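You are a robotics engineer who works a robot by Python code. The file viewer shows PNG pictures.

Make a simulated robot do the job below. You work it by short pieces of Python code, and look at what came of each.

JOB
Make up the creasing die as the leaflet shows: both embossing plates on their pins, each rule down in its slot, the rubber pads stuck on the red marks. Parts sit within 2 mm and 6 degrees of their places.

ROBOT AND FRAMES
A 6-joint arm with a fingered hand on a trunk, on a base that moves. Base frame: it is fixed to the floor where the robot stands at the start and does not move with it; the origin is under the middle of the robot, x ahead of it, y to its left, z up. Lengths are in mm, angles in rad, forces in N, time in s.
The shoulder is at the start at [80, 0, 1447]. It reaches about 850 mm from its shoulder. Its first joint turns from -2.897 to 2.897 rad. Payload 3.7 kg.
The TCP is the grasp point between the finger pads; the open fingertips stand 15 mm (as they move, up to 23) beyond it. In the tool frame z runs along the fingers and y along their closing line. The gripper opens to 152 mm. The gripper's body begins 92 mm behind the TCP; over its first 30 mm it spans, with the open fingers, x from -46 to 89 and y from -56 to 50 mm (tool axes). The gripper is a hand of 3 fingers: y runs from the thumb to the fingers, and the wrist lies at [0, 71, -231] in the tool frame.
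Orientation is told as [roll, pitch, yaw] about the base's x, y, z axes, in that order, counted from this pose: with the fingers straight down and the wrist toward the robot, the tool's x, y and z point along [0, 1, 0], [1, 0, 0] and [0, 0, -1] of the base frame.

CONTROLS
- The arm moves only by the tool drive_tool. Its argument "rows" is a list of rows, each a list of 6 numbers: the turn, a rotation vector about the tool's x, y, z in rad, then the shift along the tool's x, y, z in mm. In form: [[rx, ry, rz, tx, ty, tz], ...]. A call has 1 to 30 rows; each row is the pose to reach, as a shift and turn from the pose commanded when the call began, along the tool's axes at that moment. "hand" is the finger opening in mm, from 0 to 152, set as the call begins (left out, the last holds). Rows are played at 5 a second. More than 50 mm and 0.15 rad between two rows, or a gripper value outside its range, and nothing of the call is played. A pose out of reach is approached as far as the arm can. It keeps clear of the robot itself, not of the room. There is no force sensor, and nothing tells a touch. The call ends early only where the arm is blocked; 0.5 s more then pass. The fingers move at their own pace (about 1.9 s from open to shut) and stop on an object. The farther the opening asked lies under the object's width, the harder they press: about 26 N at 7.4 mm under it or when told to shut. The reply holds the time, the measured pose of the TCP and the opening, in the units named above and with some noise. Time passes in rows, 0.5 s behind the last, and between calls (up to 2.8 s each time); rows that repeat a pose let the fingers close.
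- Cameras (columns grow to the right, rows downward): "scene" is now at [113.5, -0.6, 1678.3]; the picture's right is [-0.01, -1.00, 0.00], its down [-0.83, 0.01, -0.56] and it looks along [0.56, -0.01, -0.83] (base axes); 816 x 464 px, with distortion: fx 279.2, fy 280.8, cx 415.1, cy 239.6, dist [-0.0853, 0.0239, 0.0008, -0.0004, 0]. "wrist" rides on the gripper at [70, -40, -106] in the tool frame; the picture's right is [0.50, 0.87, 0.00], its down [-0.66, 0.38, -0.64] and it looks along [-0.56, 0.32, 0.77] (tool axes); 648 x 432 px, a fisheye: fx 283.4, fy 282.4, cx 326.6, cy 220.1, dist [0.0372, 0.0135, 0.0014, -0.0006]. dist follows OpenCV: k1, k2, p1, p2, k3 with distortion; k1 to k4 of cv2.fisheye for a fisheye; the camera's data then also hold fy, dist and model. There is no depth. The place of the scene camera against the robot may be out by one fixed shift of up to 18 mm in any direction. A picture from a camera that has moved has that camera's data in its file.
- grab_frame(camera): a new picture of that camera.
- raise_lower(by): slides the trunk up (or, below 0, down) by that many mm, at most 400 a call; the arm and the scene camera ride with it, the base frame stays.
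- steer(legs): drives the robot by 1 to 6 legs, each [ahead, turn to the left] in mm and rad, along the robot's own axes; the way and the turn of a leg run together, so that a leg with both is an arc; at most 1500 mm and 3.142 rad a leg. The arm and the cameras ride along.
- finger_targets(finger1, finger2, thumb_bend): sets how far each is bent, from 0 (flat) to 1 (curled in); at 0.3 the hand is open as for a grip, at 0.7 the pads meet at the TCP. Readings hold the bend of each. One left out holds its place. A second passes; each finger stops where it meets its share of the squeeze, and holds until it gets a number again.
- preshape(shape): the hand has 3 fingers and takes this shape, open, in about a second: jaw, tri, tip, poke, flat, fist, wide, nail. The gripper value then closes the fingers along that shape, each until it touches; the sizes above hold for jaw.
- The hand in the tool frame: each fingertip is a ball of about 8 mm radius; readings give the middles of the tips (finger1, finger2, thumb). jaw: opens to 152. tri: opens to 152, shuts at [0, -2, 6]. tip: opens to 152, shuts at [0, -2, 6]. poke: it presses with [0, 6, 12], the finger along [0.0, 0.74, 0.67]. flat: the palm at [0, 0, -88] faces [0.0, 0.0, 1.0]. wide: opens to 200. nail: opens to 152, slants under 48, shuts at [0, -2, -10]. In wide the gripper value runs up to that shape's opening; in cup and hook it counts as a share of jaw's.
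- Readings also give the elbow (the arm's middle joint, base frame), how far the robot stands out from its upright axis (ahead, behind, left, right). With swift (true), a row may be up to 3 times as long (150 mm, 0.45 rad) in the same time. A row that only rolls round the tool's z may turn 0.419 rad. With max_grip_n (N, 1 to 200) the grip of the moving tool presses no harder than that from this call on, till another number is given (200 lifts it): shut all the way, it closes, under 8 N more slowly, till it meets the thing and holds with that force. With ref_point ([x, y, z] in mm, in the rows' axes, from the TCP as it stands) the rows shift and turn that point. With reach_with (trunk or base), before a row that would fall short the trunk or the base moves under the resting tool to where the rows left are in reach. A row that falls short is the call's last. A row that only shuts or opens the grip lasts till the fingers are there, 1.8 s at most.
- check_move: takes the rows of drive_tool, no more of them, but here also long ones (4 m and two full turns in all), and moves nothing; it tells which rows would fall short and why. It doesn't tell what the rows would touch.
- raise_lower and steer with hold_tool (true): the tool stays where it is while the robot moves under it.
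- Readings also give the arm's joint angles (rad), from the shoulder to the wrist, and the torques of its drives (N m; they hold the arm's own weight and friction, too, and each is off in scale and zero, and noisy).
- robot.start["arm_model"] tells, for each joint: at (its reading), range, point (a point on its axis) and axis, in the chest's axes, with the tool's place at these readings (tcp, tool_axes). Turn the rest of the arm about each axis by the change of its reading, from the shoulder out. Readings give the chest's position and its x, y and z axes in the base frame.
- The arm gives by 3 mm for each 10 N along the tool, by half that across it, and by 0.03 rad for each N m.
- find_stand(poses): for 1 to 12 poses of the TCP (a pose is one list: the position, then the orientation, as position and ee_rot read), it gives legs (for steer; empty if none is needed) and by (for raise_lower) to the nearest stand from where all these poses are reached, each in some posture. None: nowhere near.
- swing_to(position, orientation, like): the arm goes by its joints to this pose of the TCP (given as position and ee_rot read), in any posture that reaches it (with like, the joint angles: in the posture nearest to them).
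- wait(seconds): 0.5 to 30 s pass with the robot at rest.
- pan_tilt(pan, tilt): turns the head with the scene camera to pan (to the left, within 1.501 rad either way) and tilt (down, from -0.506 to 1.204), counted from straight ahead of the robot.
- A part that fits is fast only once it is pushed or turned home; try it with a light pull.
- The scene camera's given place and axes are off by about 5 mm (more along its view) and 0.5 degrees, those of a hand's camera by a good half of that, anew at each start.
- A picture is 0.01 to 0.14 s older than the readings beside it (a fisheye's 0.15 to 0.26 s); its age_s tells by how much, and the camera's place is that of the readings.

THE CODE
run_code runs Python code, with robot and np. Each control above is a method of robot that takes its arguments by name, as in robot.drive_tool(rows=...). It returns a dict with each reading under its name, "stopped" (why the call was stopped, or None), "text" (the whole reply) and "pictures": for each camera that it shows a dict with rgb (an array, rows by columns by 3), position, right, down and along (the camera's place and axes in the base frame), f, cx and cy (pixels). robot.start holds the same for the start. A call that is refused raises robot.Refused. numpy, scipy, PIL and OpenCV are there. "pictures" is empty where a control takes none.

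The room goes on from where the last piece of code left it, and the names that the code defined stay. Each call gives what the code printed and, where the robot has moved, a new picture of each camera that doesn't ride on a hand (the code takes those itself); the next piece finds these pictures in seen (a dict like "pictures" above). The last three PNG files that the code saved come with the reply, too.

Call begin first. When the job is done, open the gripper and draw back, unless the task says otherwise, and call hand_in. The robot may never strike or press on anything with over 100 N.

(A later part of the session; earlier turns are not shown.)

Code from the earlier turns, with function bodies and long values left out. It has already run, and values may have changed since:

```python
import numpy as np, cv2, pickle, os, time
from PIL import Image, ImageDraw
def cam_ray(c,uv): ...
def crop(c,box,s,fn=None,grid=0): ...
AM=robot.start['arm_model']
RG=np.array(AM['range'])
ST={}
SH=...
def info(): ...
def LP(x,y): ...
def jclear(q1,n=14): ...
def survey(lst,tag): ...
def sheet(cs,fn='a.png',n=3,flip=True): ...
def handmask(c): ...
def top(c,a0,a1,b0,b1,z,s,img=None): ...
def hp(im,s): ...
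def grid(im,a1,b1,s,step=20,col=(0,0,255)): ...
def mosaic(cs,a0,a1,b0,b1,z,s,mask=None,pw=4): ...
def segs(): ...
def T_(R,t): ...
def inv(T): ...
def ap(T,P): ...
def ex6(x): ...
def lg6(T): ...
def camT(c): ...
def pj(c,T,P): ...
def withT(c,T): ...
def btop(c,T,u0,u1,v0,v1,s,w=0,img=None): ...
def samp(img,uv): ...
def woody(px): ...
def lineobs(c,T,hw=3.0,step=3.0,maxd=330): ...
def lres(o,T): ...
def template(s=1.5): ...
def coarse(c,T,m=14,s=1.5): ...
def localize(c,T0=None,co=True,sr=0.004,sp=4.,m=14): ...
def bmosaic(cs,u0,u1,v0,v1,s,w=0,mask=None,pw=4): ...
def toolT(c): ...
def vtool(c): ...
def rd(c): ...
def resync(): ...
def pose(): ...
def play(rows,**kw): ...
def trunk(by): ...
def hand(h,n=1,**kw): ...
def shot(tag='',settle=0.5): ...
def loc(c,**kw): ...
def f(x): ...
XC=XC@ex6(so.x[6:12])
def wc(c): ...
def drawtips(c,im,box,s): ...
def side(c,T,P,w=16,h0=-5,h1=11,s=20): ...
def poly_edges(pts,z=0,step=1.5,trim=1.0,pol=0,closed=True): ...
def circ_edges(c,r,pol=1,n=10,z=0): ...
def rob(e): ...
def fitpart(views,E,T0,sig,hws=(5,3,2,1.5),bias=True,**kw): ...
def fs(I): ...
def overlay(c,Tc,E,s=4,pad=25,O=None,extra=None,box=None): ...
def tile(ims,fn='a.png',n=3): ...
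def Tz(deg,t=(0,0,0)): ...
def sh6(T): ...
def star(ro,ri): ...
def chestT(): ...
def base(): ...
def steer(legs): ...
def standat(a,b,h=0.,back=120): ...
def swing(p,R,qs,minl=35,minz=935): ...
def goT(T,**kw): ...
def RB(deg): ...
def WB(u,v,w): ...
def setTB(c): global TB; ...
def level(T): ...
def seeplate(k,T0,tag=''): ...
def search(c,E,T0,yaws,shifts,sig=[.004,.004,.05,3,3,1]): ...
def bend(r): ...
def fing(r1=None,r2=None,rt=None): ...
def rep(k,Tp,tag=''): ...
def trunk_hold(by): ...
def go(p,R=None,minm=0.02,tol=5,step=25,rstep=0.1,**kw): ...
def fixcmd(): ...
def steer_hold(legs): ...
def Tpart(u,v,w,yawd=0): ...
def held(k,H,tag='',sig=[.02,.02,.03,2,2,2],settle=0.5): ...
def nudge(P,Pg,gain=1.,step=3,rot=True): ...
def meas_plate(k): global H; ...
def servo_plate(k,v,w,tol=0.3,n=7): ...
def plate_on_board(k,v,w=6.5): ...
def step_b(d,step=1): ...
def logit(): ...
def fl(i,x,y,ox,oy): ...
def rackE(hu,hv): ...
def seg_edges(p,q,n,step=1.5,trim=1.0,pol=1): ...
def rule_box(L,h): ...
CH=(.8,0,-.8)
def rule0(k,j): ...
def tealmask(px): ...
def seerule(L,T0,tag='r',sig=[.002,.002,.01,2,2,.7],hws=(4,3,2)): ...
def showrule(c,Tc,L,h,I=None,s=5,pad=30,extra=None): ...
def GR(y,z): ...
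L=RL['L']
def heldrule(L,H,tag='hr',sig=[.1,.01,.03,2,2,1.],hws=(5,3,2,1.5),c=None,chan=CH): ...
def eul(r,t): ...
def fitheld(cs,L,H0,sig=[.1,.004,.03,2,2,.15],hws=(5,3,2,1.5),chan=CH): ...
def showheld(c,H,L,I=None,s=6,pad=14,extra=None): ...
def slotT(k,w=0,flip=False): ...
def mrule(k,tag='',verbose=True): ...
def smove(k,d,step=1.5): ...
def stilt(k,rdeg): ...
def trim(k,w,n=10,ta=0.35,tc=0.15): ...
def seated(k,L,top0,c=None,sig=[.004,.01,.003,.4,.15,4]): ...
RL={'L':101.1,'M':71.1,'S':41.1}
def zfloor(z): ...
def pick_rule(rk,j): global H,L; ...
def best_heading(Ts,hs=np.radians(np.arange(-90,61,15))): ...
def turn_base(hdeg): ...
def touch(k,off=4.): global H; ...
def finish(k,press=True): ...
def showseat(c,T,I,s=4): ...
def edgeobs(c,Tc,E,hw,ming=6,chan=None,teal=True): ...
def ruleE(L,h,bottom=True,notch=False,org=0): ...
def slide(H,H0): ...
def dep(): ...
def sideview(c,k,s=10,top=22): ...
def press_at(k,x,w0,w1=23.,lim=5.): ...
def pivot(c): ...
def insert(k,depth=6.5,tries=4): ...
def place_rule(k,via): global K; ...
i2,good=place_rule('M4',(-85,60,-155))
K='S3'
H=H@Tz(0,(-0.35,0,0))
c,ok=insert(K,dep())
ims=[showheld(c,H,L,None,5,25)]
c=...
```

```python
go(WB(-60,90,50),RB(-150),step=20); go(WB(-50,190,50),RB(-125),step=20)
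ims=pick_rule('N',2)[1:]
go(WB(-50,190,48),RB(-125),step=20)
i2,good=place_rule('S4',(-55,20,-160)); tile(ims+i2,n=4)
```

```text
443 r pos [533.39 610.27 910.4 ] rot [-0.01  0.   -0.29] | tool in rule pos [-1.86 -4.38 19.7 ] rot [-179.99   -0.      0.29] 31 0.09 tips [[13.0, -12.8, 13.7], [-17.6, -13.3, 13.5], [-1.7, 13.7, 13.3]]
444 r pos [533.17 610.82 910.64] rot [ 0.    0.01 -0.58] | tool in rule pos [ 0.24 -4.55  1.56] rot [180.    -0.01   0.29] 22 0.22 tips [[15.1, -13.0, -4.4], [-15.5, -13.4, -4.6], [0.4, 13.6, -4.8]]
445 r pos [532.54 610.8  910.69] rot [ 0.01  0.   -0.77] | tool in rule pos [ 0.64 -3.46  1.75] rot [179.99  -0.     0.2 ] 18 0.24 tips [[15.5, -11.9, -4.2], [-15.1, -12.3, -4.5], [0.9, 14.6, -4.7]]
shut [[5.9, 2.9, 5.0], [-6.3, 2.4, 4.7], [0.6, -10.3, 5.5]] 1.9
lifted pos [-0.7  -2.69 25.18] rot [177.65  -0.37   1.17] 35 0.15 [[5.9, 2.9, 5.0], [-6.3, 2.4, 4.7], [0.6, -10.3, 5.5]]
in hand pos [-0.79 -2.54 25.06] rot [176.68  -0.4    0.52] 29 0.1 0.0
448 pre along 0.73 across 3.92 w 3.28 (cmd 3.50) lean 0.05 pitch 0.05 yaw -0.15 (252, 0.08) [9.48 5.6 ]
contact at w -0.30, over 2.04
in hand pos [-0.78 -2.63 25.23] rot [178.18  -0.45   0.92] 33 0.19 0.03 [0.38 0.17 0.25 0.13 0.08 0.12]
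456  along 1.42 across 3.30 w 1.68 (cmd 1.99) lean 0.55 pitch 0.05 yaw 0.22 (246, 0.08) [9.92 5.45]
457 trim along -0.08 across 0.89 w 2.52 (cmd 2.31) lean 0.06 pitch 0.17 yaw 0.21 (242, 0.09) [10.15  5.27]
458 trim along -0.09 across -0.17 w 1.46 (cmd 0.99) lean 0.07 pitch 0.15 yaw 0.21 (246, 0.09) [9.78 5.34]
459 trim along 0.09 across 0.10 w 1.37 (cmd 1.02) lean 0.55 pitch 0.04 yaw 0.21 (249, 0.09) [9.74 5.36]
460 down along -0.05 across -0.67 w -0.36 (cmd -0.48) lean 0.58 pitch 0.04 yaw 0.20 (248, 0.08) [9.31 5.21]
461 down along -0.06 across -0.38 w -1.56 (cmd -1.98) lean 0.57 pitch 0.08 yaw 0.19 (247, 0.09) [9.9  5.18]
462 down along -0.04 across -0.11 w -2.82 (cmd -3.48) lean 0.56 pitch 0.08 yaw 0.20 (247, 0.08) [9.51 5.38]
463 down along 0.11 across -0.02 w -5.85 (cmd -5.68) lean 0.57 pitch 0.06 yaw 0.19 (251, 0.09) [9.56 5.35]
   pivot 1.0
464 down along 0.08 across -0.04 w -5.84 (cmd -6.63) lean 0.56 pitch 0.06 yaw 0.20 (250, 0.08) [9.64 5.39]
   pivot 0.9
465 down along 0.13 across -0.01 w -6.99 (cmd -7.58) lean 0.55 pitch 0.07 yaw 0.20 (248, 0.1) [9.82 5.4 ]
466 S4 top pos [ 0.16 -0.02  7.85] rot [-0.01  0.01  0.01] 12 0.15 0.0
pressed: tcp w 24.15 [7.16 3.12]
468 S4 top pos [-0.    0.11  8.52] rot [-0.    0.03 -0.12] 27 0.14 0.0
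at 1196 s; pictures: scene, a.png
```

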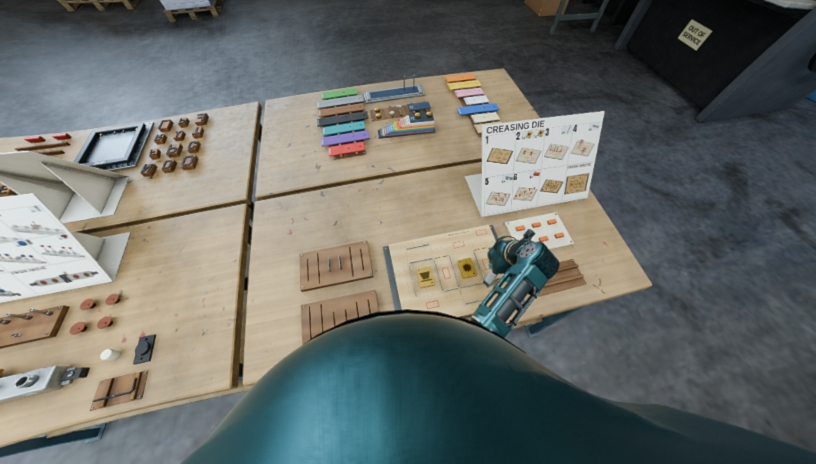

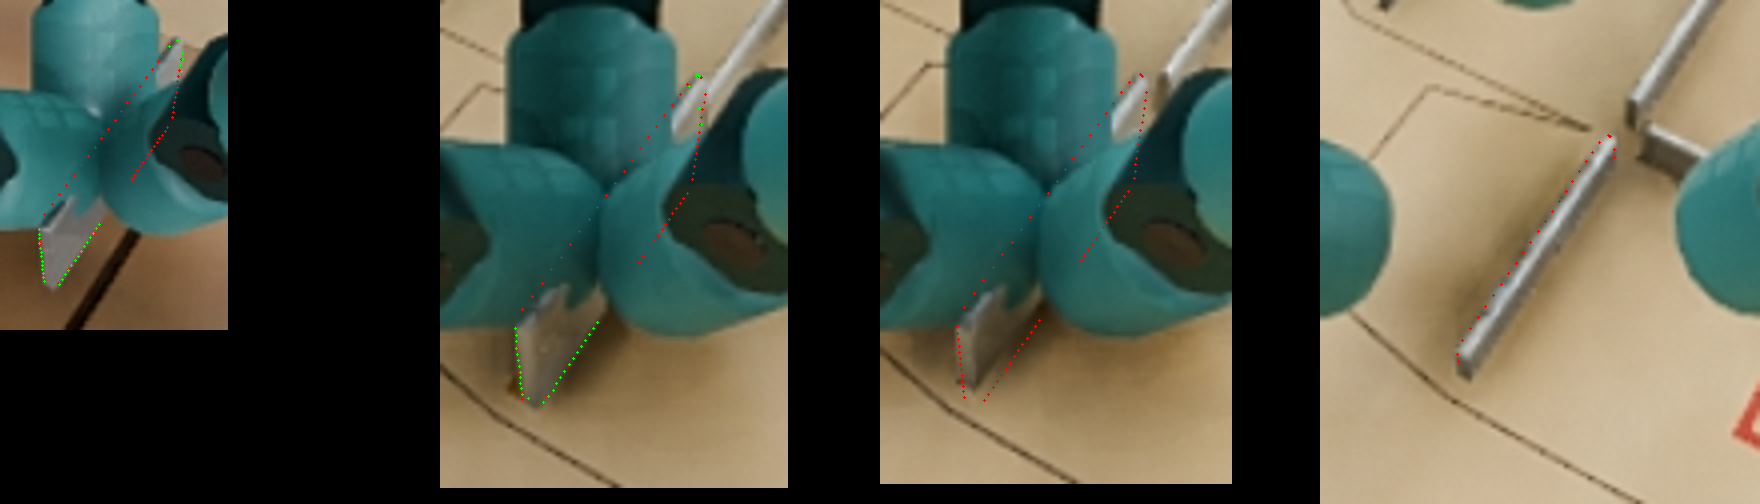

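```python
go(WB(0,60,50),RB(-155),step=20); go(WB(60,190,50),RB(-120),step=20)
ims=pick_rule('F',3)[1:]
go(WB(70,190,48),RB(-120),step=20)
i2,good=place_rule('S1',(60,80,-155)); tile(ims+i2,n=4)
if good:
    go(WB(60,80,50),RB(-155),step=20); go(WB(70,190,50),RB(-120),step=20)
    ims=pick_rule('F',2)[1:]
    go(WB(70,190,48),RB(-120),step=20)
    i2,good=place_rule('S2',(60,20,-160)); tile(ims+i2,'b.png',n=4)
```

```text
469 r pos [702.98 576.17 909.96] rot [ 0.   -0.01 -0.4 ] | tool in rule pos [-0.95 -4.48 20.14] rot [180.     0.01   0.4 ] 31 0.05 tips [[14.7, -13.0, 13.8], [-16.9, -13.3, 14.5], [-1.6, 13.5, 13.4]]
470 r pos [702.35 576.64 909.99] rot [ 0.01  0.   -0.48] | tool in rule pos [ 0.64 -4.46  1.77] rot [179.99  -0.     0.08] 29 0.14 tips [[16.3, -13.0, -4.5], [-15.3, -13.2, -3.8], [0.1, 13.5, -4.9]]
471 r pos [701.58 575.97 910.04] rot [ 0.01  0.01 -0.29] | tool in rule pos [ 0.75 -2.83  1.74] rot [179.99  -0.01  -0.18] 17 0.15 tips [[16.3, -11.5, -4.6], [-15.3, -11.5, -3.9], [0.3, 15.2, -5.0]]
shut [[5.9, 3.4, 5.1], [-6.0, 3.3, 6.0], [0.0, -10.5, 6.6]] 0.6
lifted pos [ 0.29 -2.31 24.52] rot [175.69   0.11   0.44] 34 0.1 [[5.9, 3.4, 5.1], [-5.5, 3.2, 4.9], [0.0, -10.5, 6.6]]
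in hand pos [ 0.45 -2.36 24.38] rot [177.03  -0.01  -0.51] 32 0.31 0.06
474 pre along 0.03 across 3.88 w 3.86 (cmd 3.50) lean 0.06 pitch -0.08 yaw 0.17 (225, 0.07) [9.1  5.68]
contact at w -0.14, over 2.13
in hand pos [ 0.64 -2.36 24.77] rot [175.37   0.05   0.53] 26 0.1 0.04 [0.51 0.17 0.4  0.28 0.09 0.12]
482  along -0.16 across 4.53 w 2.60 (cmd 1.88) lean -0.29 pitch -0.02 yaw 0.09 (225, 0.06) [9.61 5.56]
483 trim along 0.37 across -0.32 w 1.76 (cmd 1.29) lean -0.29 pitch -0.01 yaw 0.09 (237, 0.06) [9.64 5.5 ]
484 trim along 0.23 across 0.14 w 1.83 (cmd 1.32) lean 0.31 pitch 0.34 yaw 0.09 (233, 0.06) [9.19 5.48]
485 down along 0.25 across 0.12 w 0.70 (cmd -0.18) lean 0.31 pitch 0.36 yaw 0.10 (225, 0.07) [9.16 5.56]
486 down along 0.35 across 0.12 w -1.10 (cmd -1.68) lean 0.30 pitch 0.36 yaw 0.10 (219, 0.07) [9.18 5.53]
487 down along 0.41 across 0.09 w -3.50 (cmd -3.18) lean 0.30 pitch 0.36 yaw 0.09 (216, 0.06) [9.23 5.67]
488 down along -0.12 across 0.15 w -5.60 (cmd -5.38) lean 0.31 pitch 0.36 yaw 0.09 (216, 0.07) [9.21 5.57]
489 S1 top pos [-0.4   0.1   8.93] rot [0.02 0.04 0.03] 13 0.41 0.0
pressed: tcp w 24.28 [8.22 3.7 ]
491 S1 top pos [-0.16 -0.01  8.77] rot [-0.01  0.17  0.1 ] 27 0.11 0.0
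492 r pos [702.64 610.71 910.39] rot [-0.    0.   -0.47] | tool in rule pos [-0.6  -5.02 19.71] rot [-180.     -0.      0.47] 30 0.18 tips [[15.1, -14.2, 13.3], [-16.6, -13.9, 14.0], [-0.4, 13.8, 14.0]]
493 r pos [702.64 611.07 910.46] rot [ 0.    0.   -0.55] | tool in rule pos [ 0.   -4.36  1.73] rot [180.    -0.     0.08] 21 0.13 tips [[15.6, -13.6, -4.7], [-16.1, -13.1, -4.0], [0.3, 14.4, -4.0]]
494 r pos [702.26 610.83 910.48] rot [ 0.    0.   -0.55] | tool in rule pos [ 0.39 -3.25  1.78] rot [180.    -0.    -0.01] 18 0.13 tips [[16.0, -12.6, -4.6], [-15.7, -12.0, -3.9], [0.7, 15.5, -3.9]]
shut [[5.0, 2.8, 4.7], [-5.9, 2.6, 4.7], [0.0, -9.8, 5.4]] 0.9
lifted pos [-0.41 -2.5  24.97] rot [176.77  -0.18   0.08] 34 0.09 [[5.0, 2.8, 4.7], [-5.9, 3.6, 4.4], [0.0, -9.8, 5.4]]
in hand pos [-0.41 -2.34 24.93] rot [176.77  -0.02   1.4 ] 14 0.23 0.14
Traceback (most recent call last):
  File "code98", line 10, in <module>
    i2,good=place_rule('S2',(60,20,-160)); tile(ims+i2,'b.png',n=4)
            ~~~~~~~~~~^^^^^^^^^^^^^^^^^^^
AssertionError
at 1269 s; pictures: scene, a.png
```

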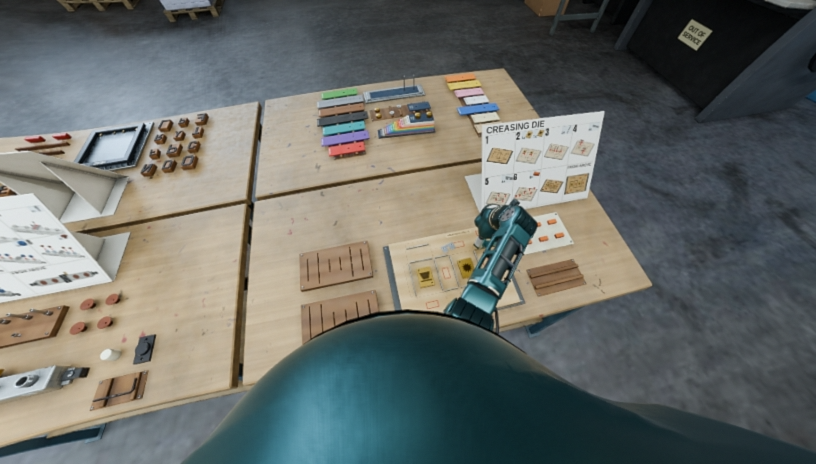

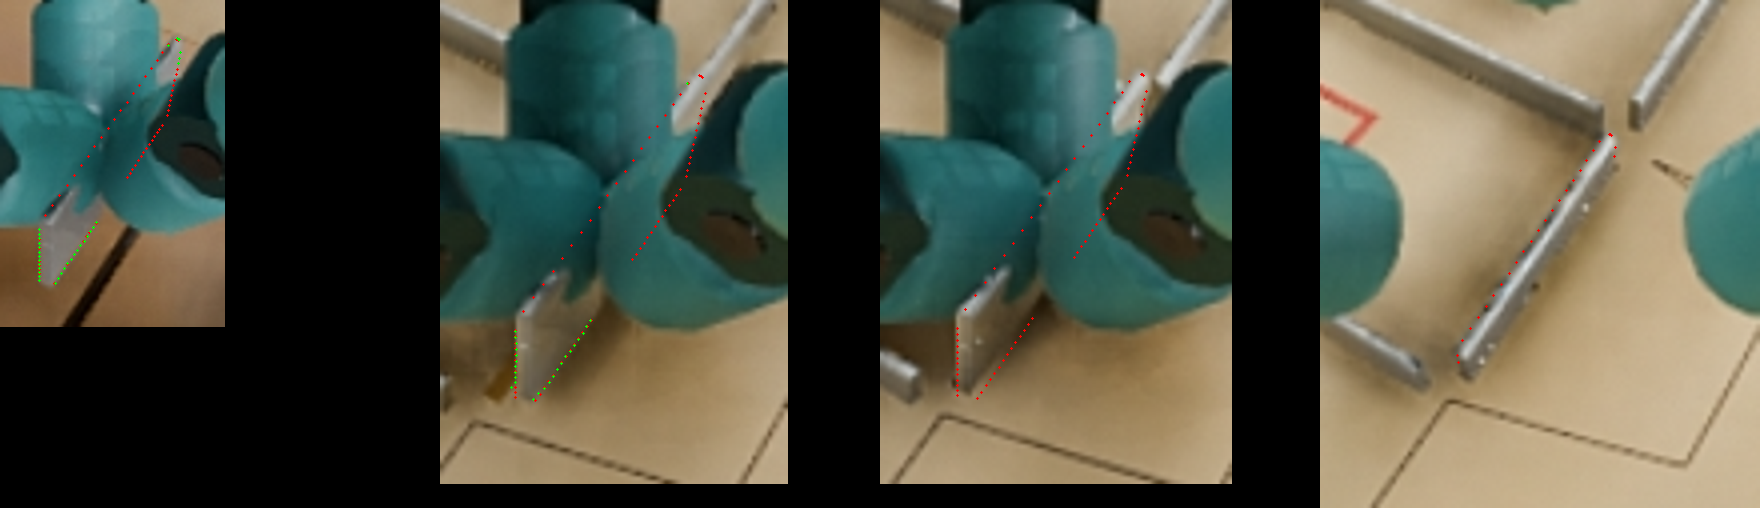

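```python
tile([showheld(SH[-2],H,L,None,7,25),showheld(SH[-1],H,L,None,7,25)]); print(ST['fingertips'],SH[-1]['fit'])
```

```text
[[5.3, 2.2, 4.3], [-4.9, 2.9, 4.7], [0.3, -5.2, 4.3]] (122, 0.06, 0.0)
at 1269 s; pictures: a.png
```

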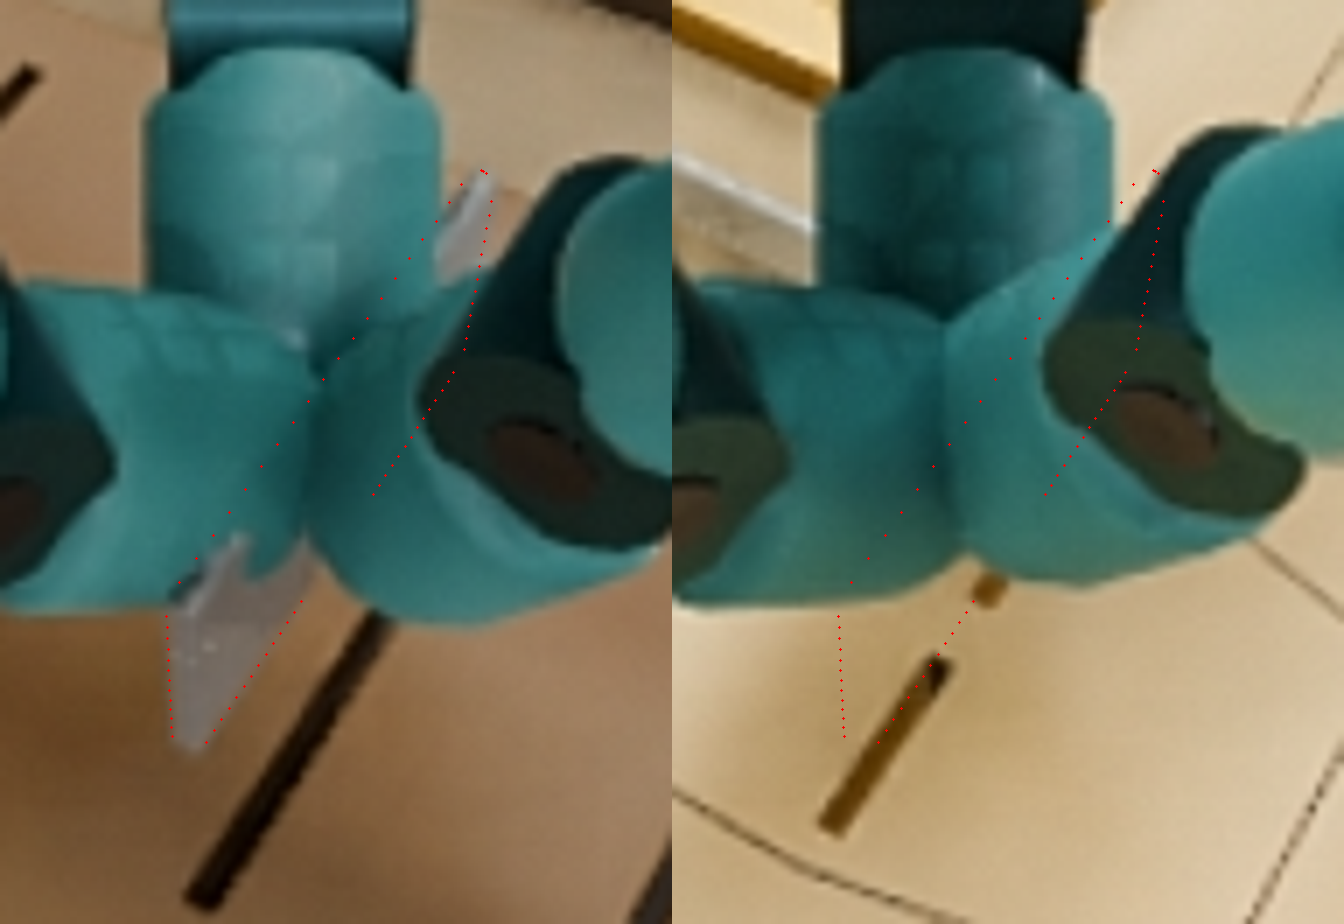

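```python
import inspect
print(info())
c=shot(); 
try:
    loc(c)
except Exception as e: print('loc',e)
s=robot.grab_frame(camera='scene')
from PIL import Image
Image.fromarray(c['rgb']).resize((1296,864)).save('w.png')
im=s['pictures']['scene']['rgb']
Image.fromarray(im[130:380,280:580]).resize((1200,1000),Image.BICUBIC).save('s.png')
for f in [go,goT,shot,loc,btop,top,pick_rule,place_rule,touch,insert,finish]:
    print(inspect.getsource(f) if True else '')
```

```text
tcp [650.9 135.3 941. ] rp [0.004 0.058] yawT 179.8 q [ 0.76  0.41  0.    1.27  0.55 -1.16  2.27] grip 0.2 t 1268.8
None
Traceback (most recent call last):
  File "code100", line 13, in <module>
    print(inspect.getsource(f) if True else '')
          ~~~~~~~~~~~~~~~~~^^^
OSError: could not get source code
at 1269 s; pictures: scene, w.png, s.png
```

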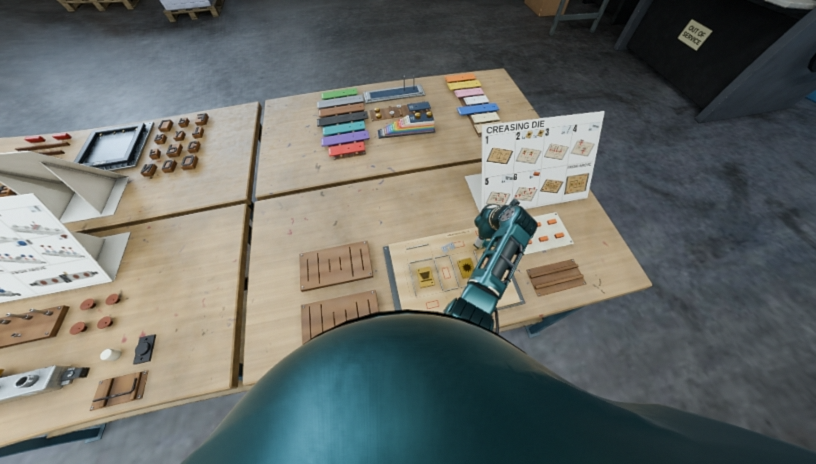

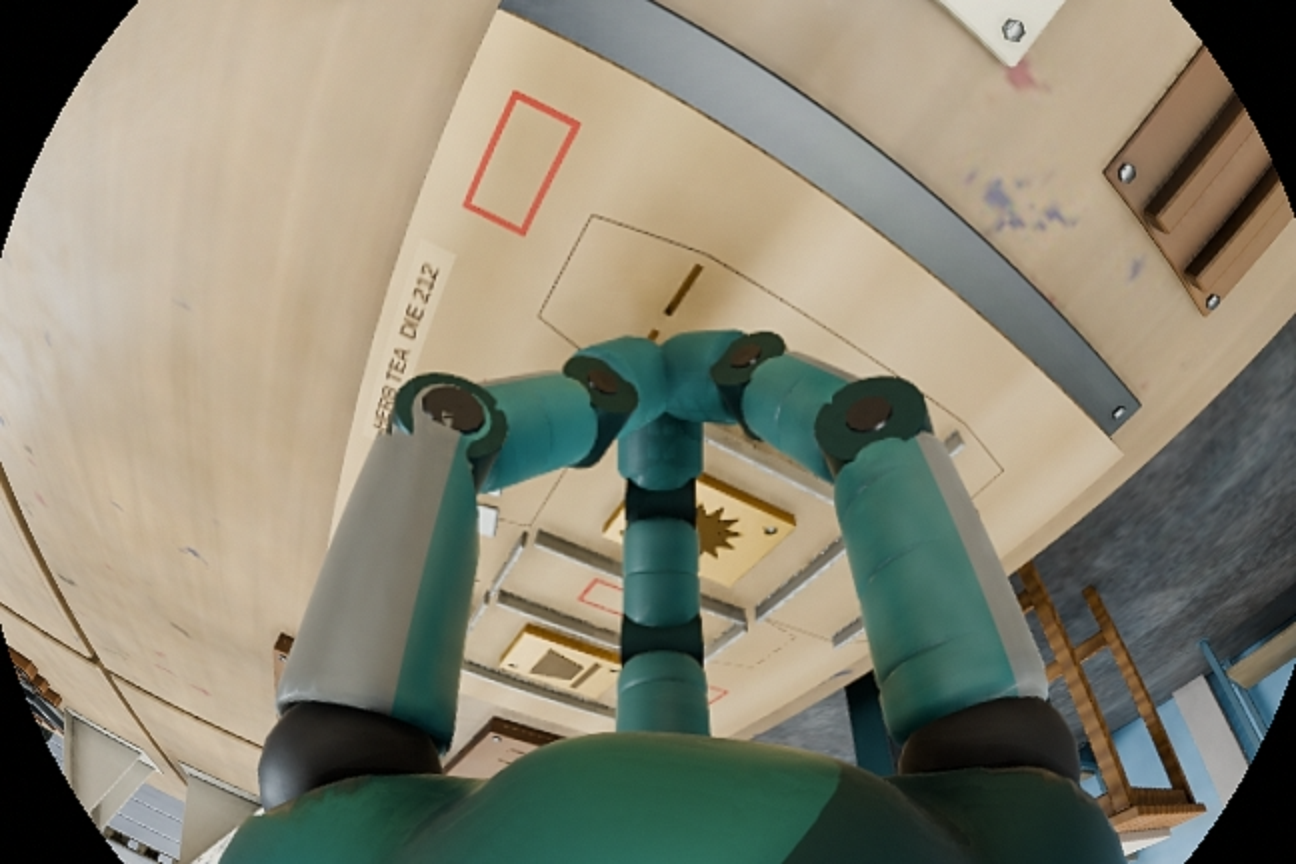

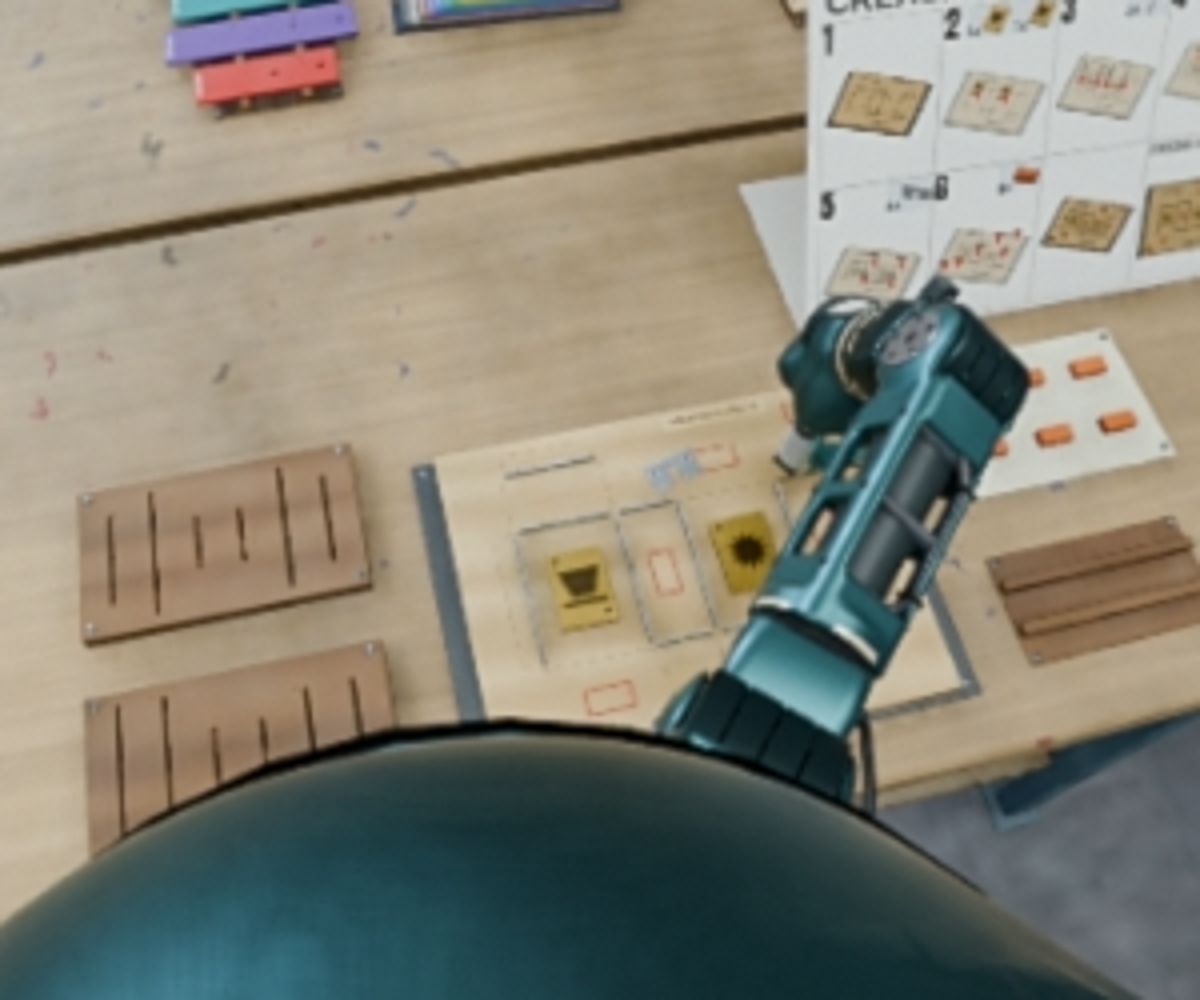

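```python
go(WB(55,-130,62),RB(-175),step=10)
hand(90)
go(WB(70,-20,62),RB(-150),step=20)
c1=shot('fallen'); loc(c1); print(c1['fit']); setTB(c1)
go(WB(70,-25,45),RB(-110),step=20)
c2=shot('fallen'); loc(c2); print(c2['fit'])
info()
tile([btop(c,c['T'],40,135,-90,30,7,0) for c in (c1,c2)],'a.png',2)
tile([c1['rgb'],c2['rgb']],'b.png',2)
```

```text
(201, 0.07, 0.0)
(249, 0.1, 0.0)
tcp [666.5 240.  944.1] rp [0.001 0.   ] yawT -109.9 q [ 0.58  0.53  0.    1.09  0.69 -1.78  1.4 ] grip 90.6 t 1276.0
at 1276 s; pictures: scene, a.png, b.png
```

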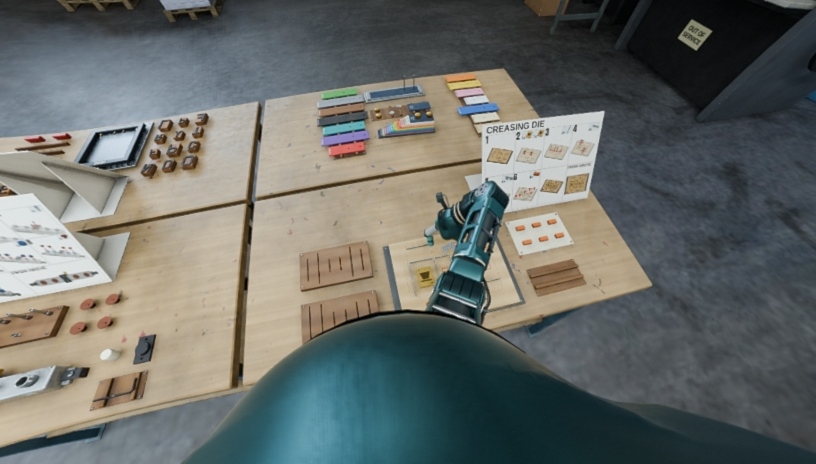

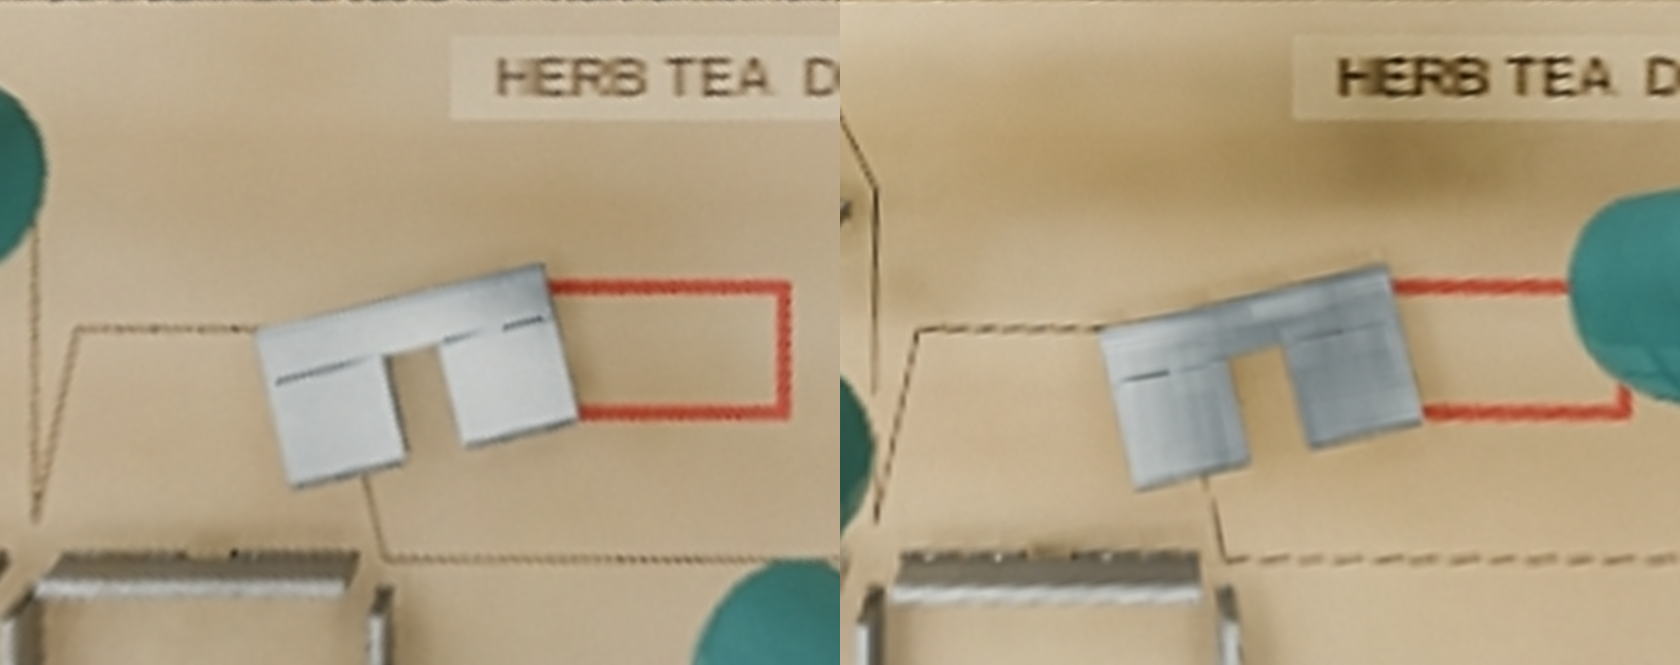

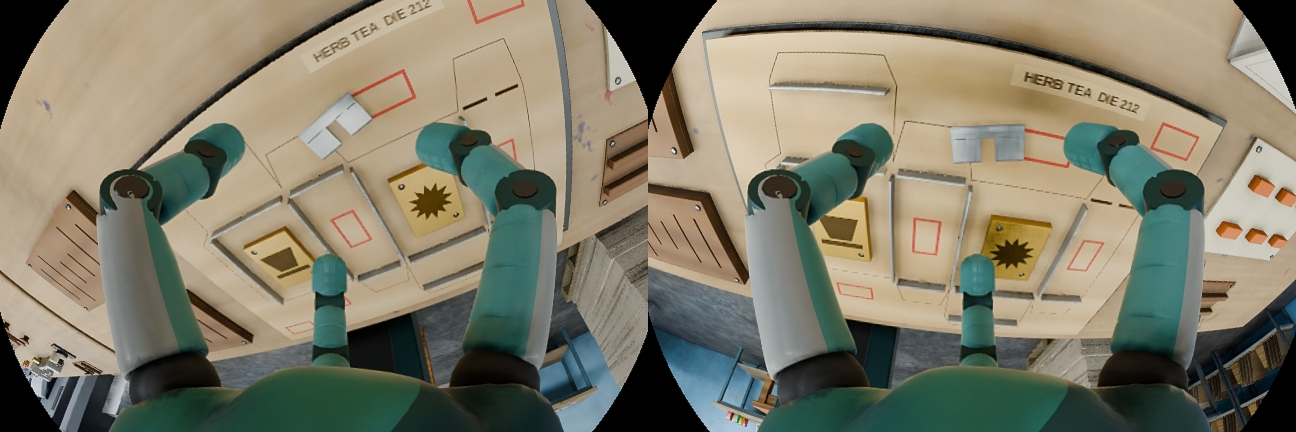

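```python
hl=RL['S']/2
# flat rule: origin = middle of top edge's lower face; x along, y toward the top edge, z up
FP=[(-hl,-23.8),(-4,-23.8),(-4,-7.8),(4,-7.8),(4,-23.8),(hl,-23.8),(hl,0),(-hl,0)]
def flatE(c,Tc):
    E=poly_edges(FP,z=2.0,step=1.5,trim=1.5,pol=1); cp=inv(Tc)[:3,3]
    face=((cp-E[:,:3])*E[:,6:9]).sum(1)>0
    E[face,2]=0
    return E
T0=Tz(-90-13,(92.5,-27,0))
FR,I=fitpart([(c1,c1['T']),(c2,c2['T'])],flatE,T0,[1e-4,1e-4,.1,3,3,.01],hws=(8,5,3,2),chan=CH)
print(sh6(FR),fs(I))
ims=[overlay(c,inv(c['T'])@FR,flatE(c,inv(c['T'])@FR),s=6,pad=15) for c in (c1,c2)]
tile(ims,'a.png',2)
go(WB(70,-25,70),step=10)
cs=[]
for h in (40,0):
    hand(h); c=shot('fing'); cs.append(c); print(ST['fingertips'])
tile([crop(c,(110,90,400,400),3,grid=20) for c in cs],'b.png',2)
print(RG, AM['point'], AM['axis'])
```

```text
pos [ 92.98 -27.31   0.  ] rot [  0.     0.   -76.77] {'n': 192, 'rms': 1.01, 'out': 0.24, 'b': -0.24, 'sd': array([0.01, 0.01, 0.17, 0.06, 0.05, 0.01])}
[[24.1, 13.8, 6.3], [-24.3, 13.6, 6.0], [0.2, -27.9, 6.2]]
[[6.3, 4.0, 5.4], [-6.4, 3.0, 7.4], [0.2, -5.0, 6.4]]
[[-2.862  2.862]
 [-1.152  2.164]
 [ 0.     0.   ]
 [ 0.035  2.566]
 [-2.862  2.862]
 [-2.007  0.96 ]
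 [-3.002  3.002]] [[80.0, -0.2, 98.3], [80.0, -0.2, 0.1], [147.4, 68.4, -34.9], [313.3, 237.1, -83.4], [371.1, 295.9, -121.2], [495.8, 422.8, -127.1], [450.8, 422.8, -180.7]] [[0.0, 0.0002, -1.0], [0.7131, -0.7011, -0.0001], [0.0, 0.0, 0.0], [0.7131, -0.7011, -0.0001], [0.7007, 0.7127, -0.0327], [0.6032, -0.6164, -0.5062], [-0.6427, 0.0001, -0.7661]]
at 1282 s; pictures: scene, a.png, b.png
```

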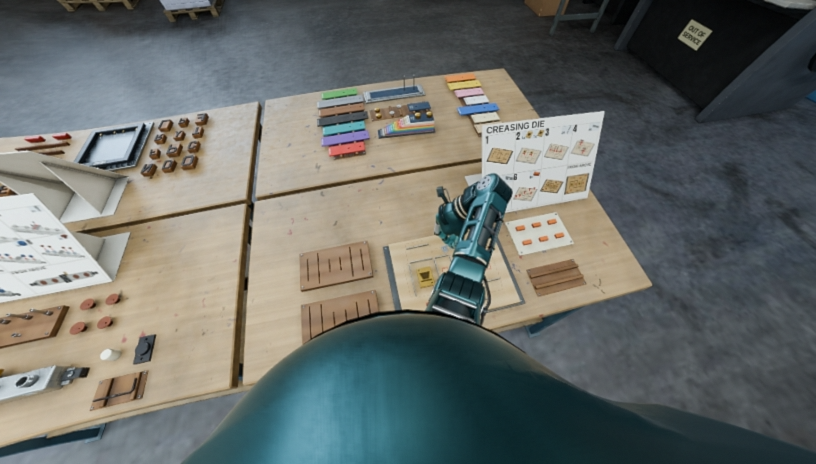

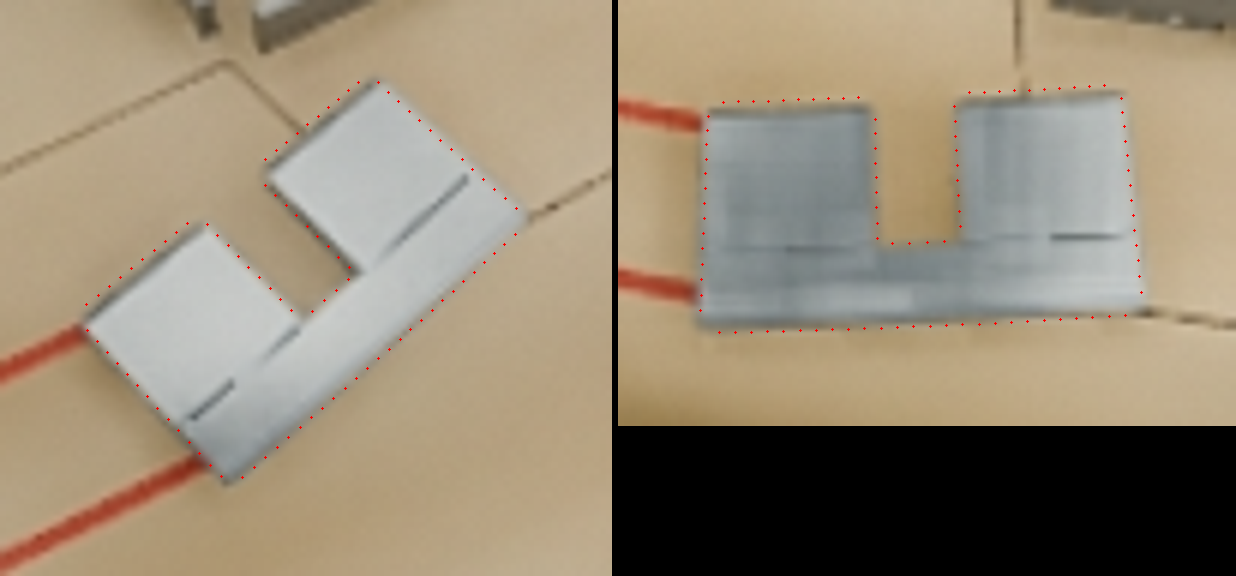

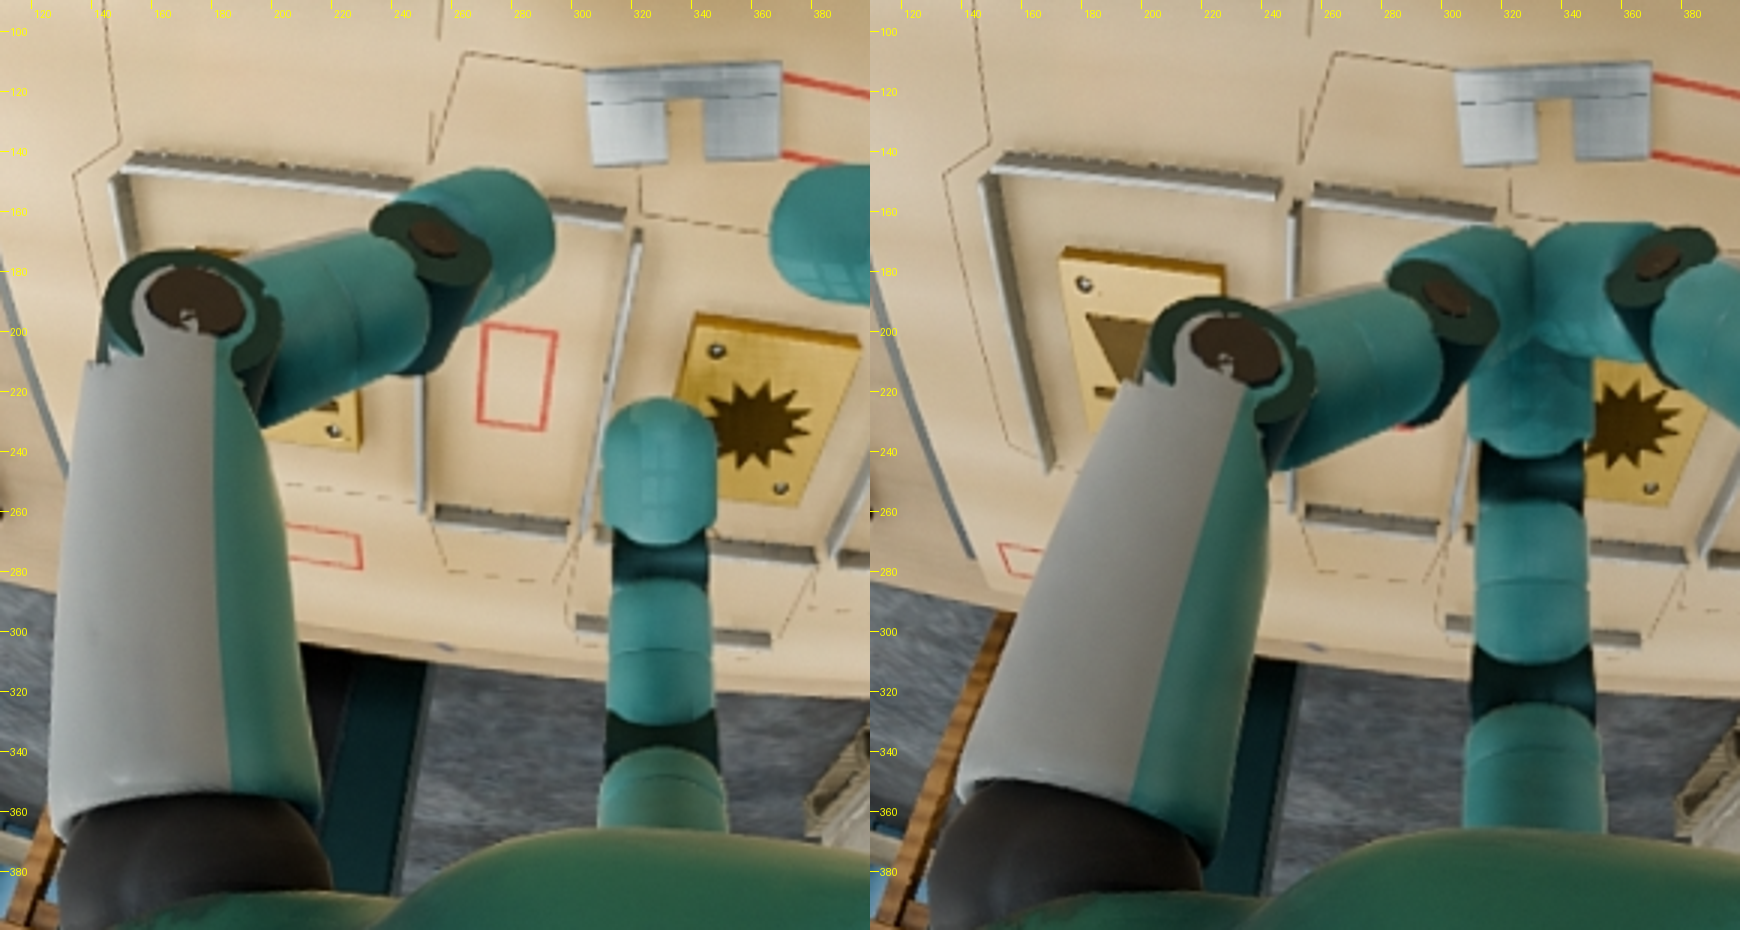

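```python
def onthumb(uv,x=9):
    v=cam_ray(cs[0],uv)[0]@XC[:3,:3].T; p=XC[:3,3]; return np.round(p+v*(x-p[0])/v[0],1)
for x in (8,10):
    print(x,[onthumb(uv,x) for uv in [(254.5,168.5),(174.5,190.5),(301.8,188.5),(231.8,206.2)]], onthumb((175,385),0))
# board edges, seen from the side
tile([btop(c,c['T'],110,160,-80,30,7,0) for c in (c1,c2,cs[0])],'a.png',2)
crop(SH[c1['i']-1],(230,0,600,250),4,'b.png')
print(AM['tcp'],AM['tool_axes'],AM['at'])
```

```text
8 [array([  8. , -38.5, -12.6]), array([  8. , -58.8, -41.9]), array([  8. , -17.9, -11.6]), array([  8. , -40.8, -38.2])] [  0.  -39.7 -91.4]
10 [array([ 10. , -38.6, -15.8]), array([ 10. , -58.2, -44.1]), array([ 10. , -18.7, -14.8]), array([ 10. , -40.8, -40.5])] [  0.  -39.7 -91.4]
Traceback (most recent call last):
  File "code108", line 6, in <module>
    tile([btop(c,c['T'],110,160,-80,30,7,0) for c in (c1,c2,cs[0])],'a.png',2)
                 ~^^^^^
KeyError: 'T'
at 1282 s; pictures: none, as the robot has not moved
```

```python
hand(90)
go(WB(120,-25,45),RB(-110),step=15)
c3=shot('edge'); loc(c3); print(c3['fit'],sh6(c3['T']))
go(WB(130,-5,28),RB(-120),step=10)
c4=shot('edge'); loc(c4); print(c4['fit'],sh6(c4['T']))
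def gridb(im,u1,v1,s,us,vs=()):
    im=Image.fromarray(im) if isinstance(im,np.ndarray) else im; d=ImageDraw.Draw(im)
    for u in us: d.line([0,(u1-u)*s,25,(u1-u)*s],fill=(255,0,0)); d.text((28,(u1-u)*s-5),str(u),fill=(255,0,0))
    return im
tile([gridb(btop(c,c['T'],120,165,-70,10,10,0),165,10,10,range(125,165,5)) for c in (c1,c2,c3,c4)],'a.png',2)
tile([crop(c,(0,0,648,432),1.5) for c in (c3,c4)],'b.png',2)
print(sh6(c1['T']),sh6(c2['T']))
```

```text
(193, 0.09, 0.0) pos [198.41  -9.58 151.52] rot [139.97  -0.31 -79.81]
(110, 0.09, 0.0) pos [210.45  -3.31 134.09] rot [139.82  -0.28 -89.71]
pos [139.7  -56.91 167.69] rot [ 140.24   -0.28 -120.05] pos [147.22  -9.62 152.22] rot [140.23  -0.35 -79.77]
at 1286 s; pictures: scene, a.png, b.png
```

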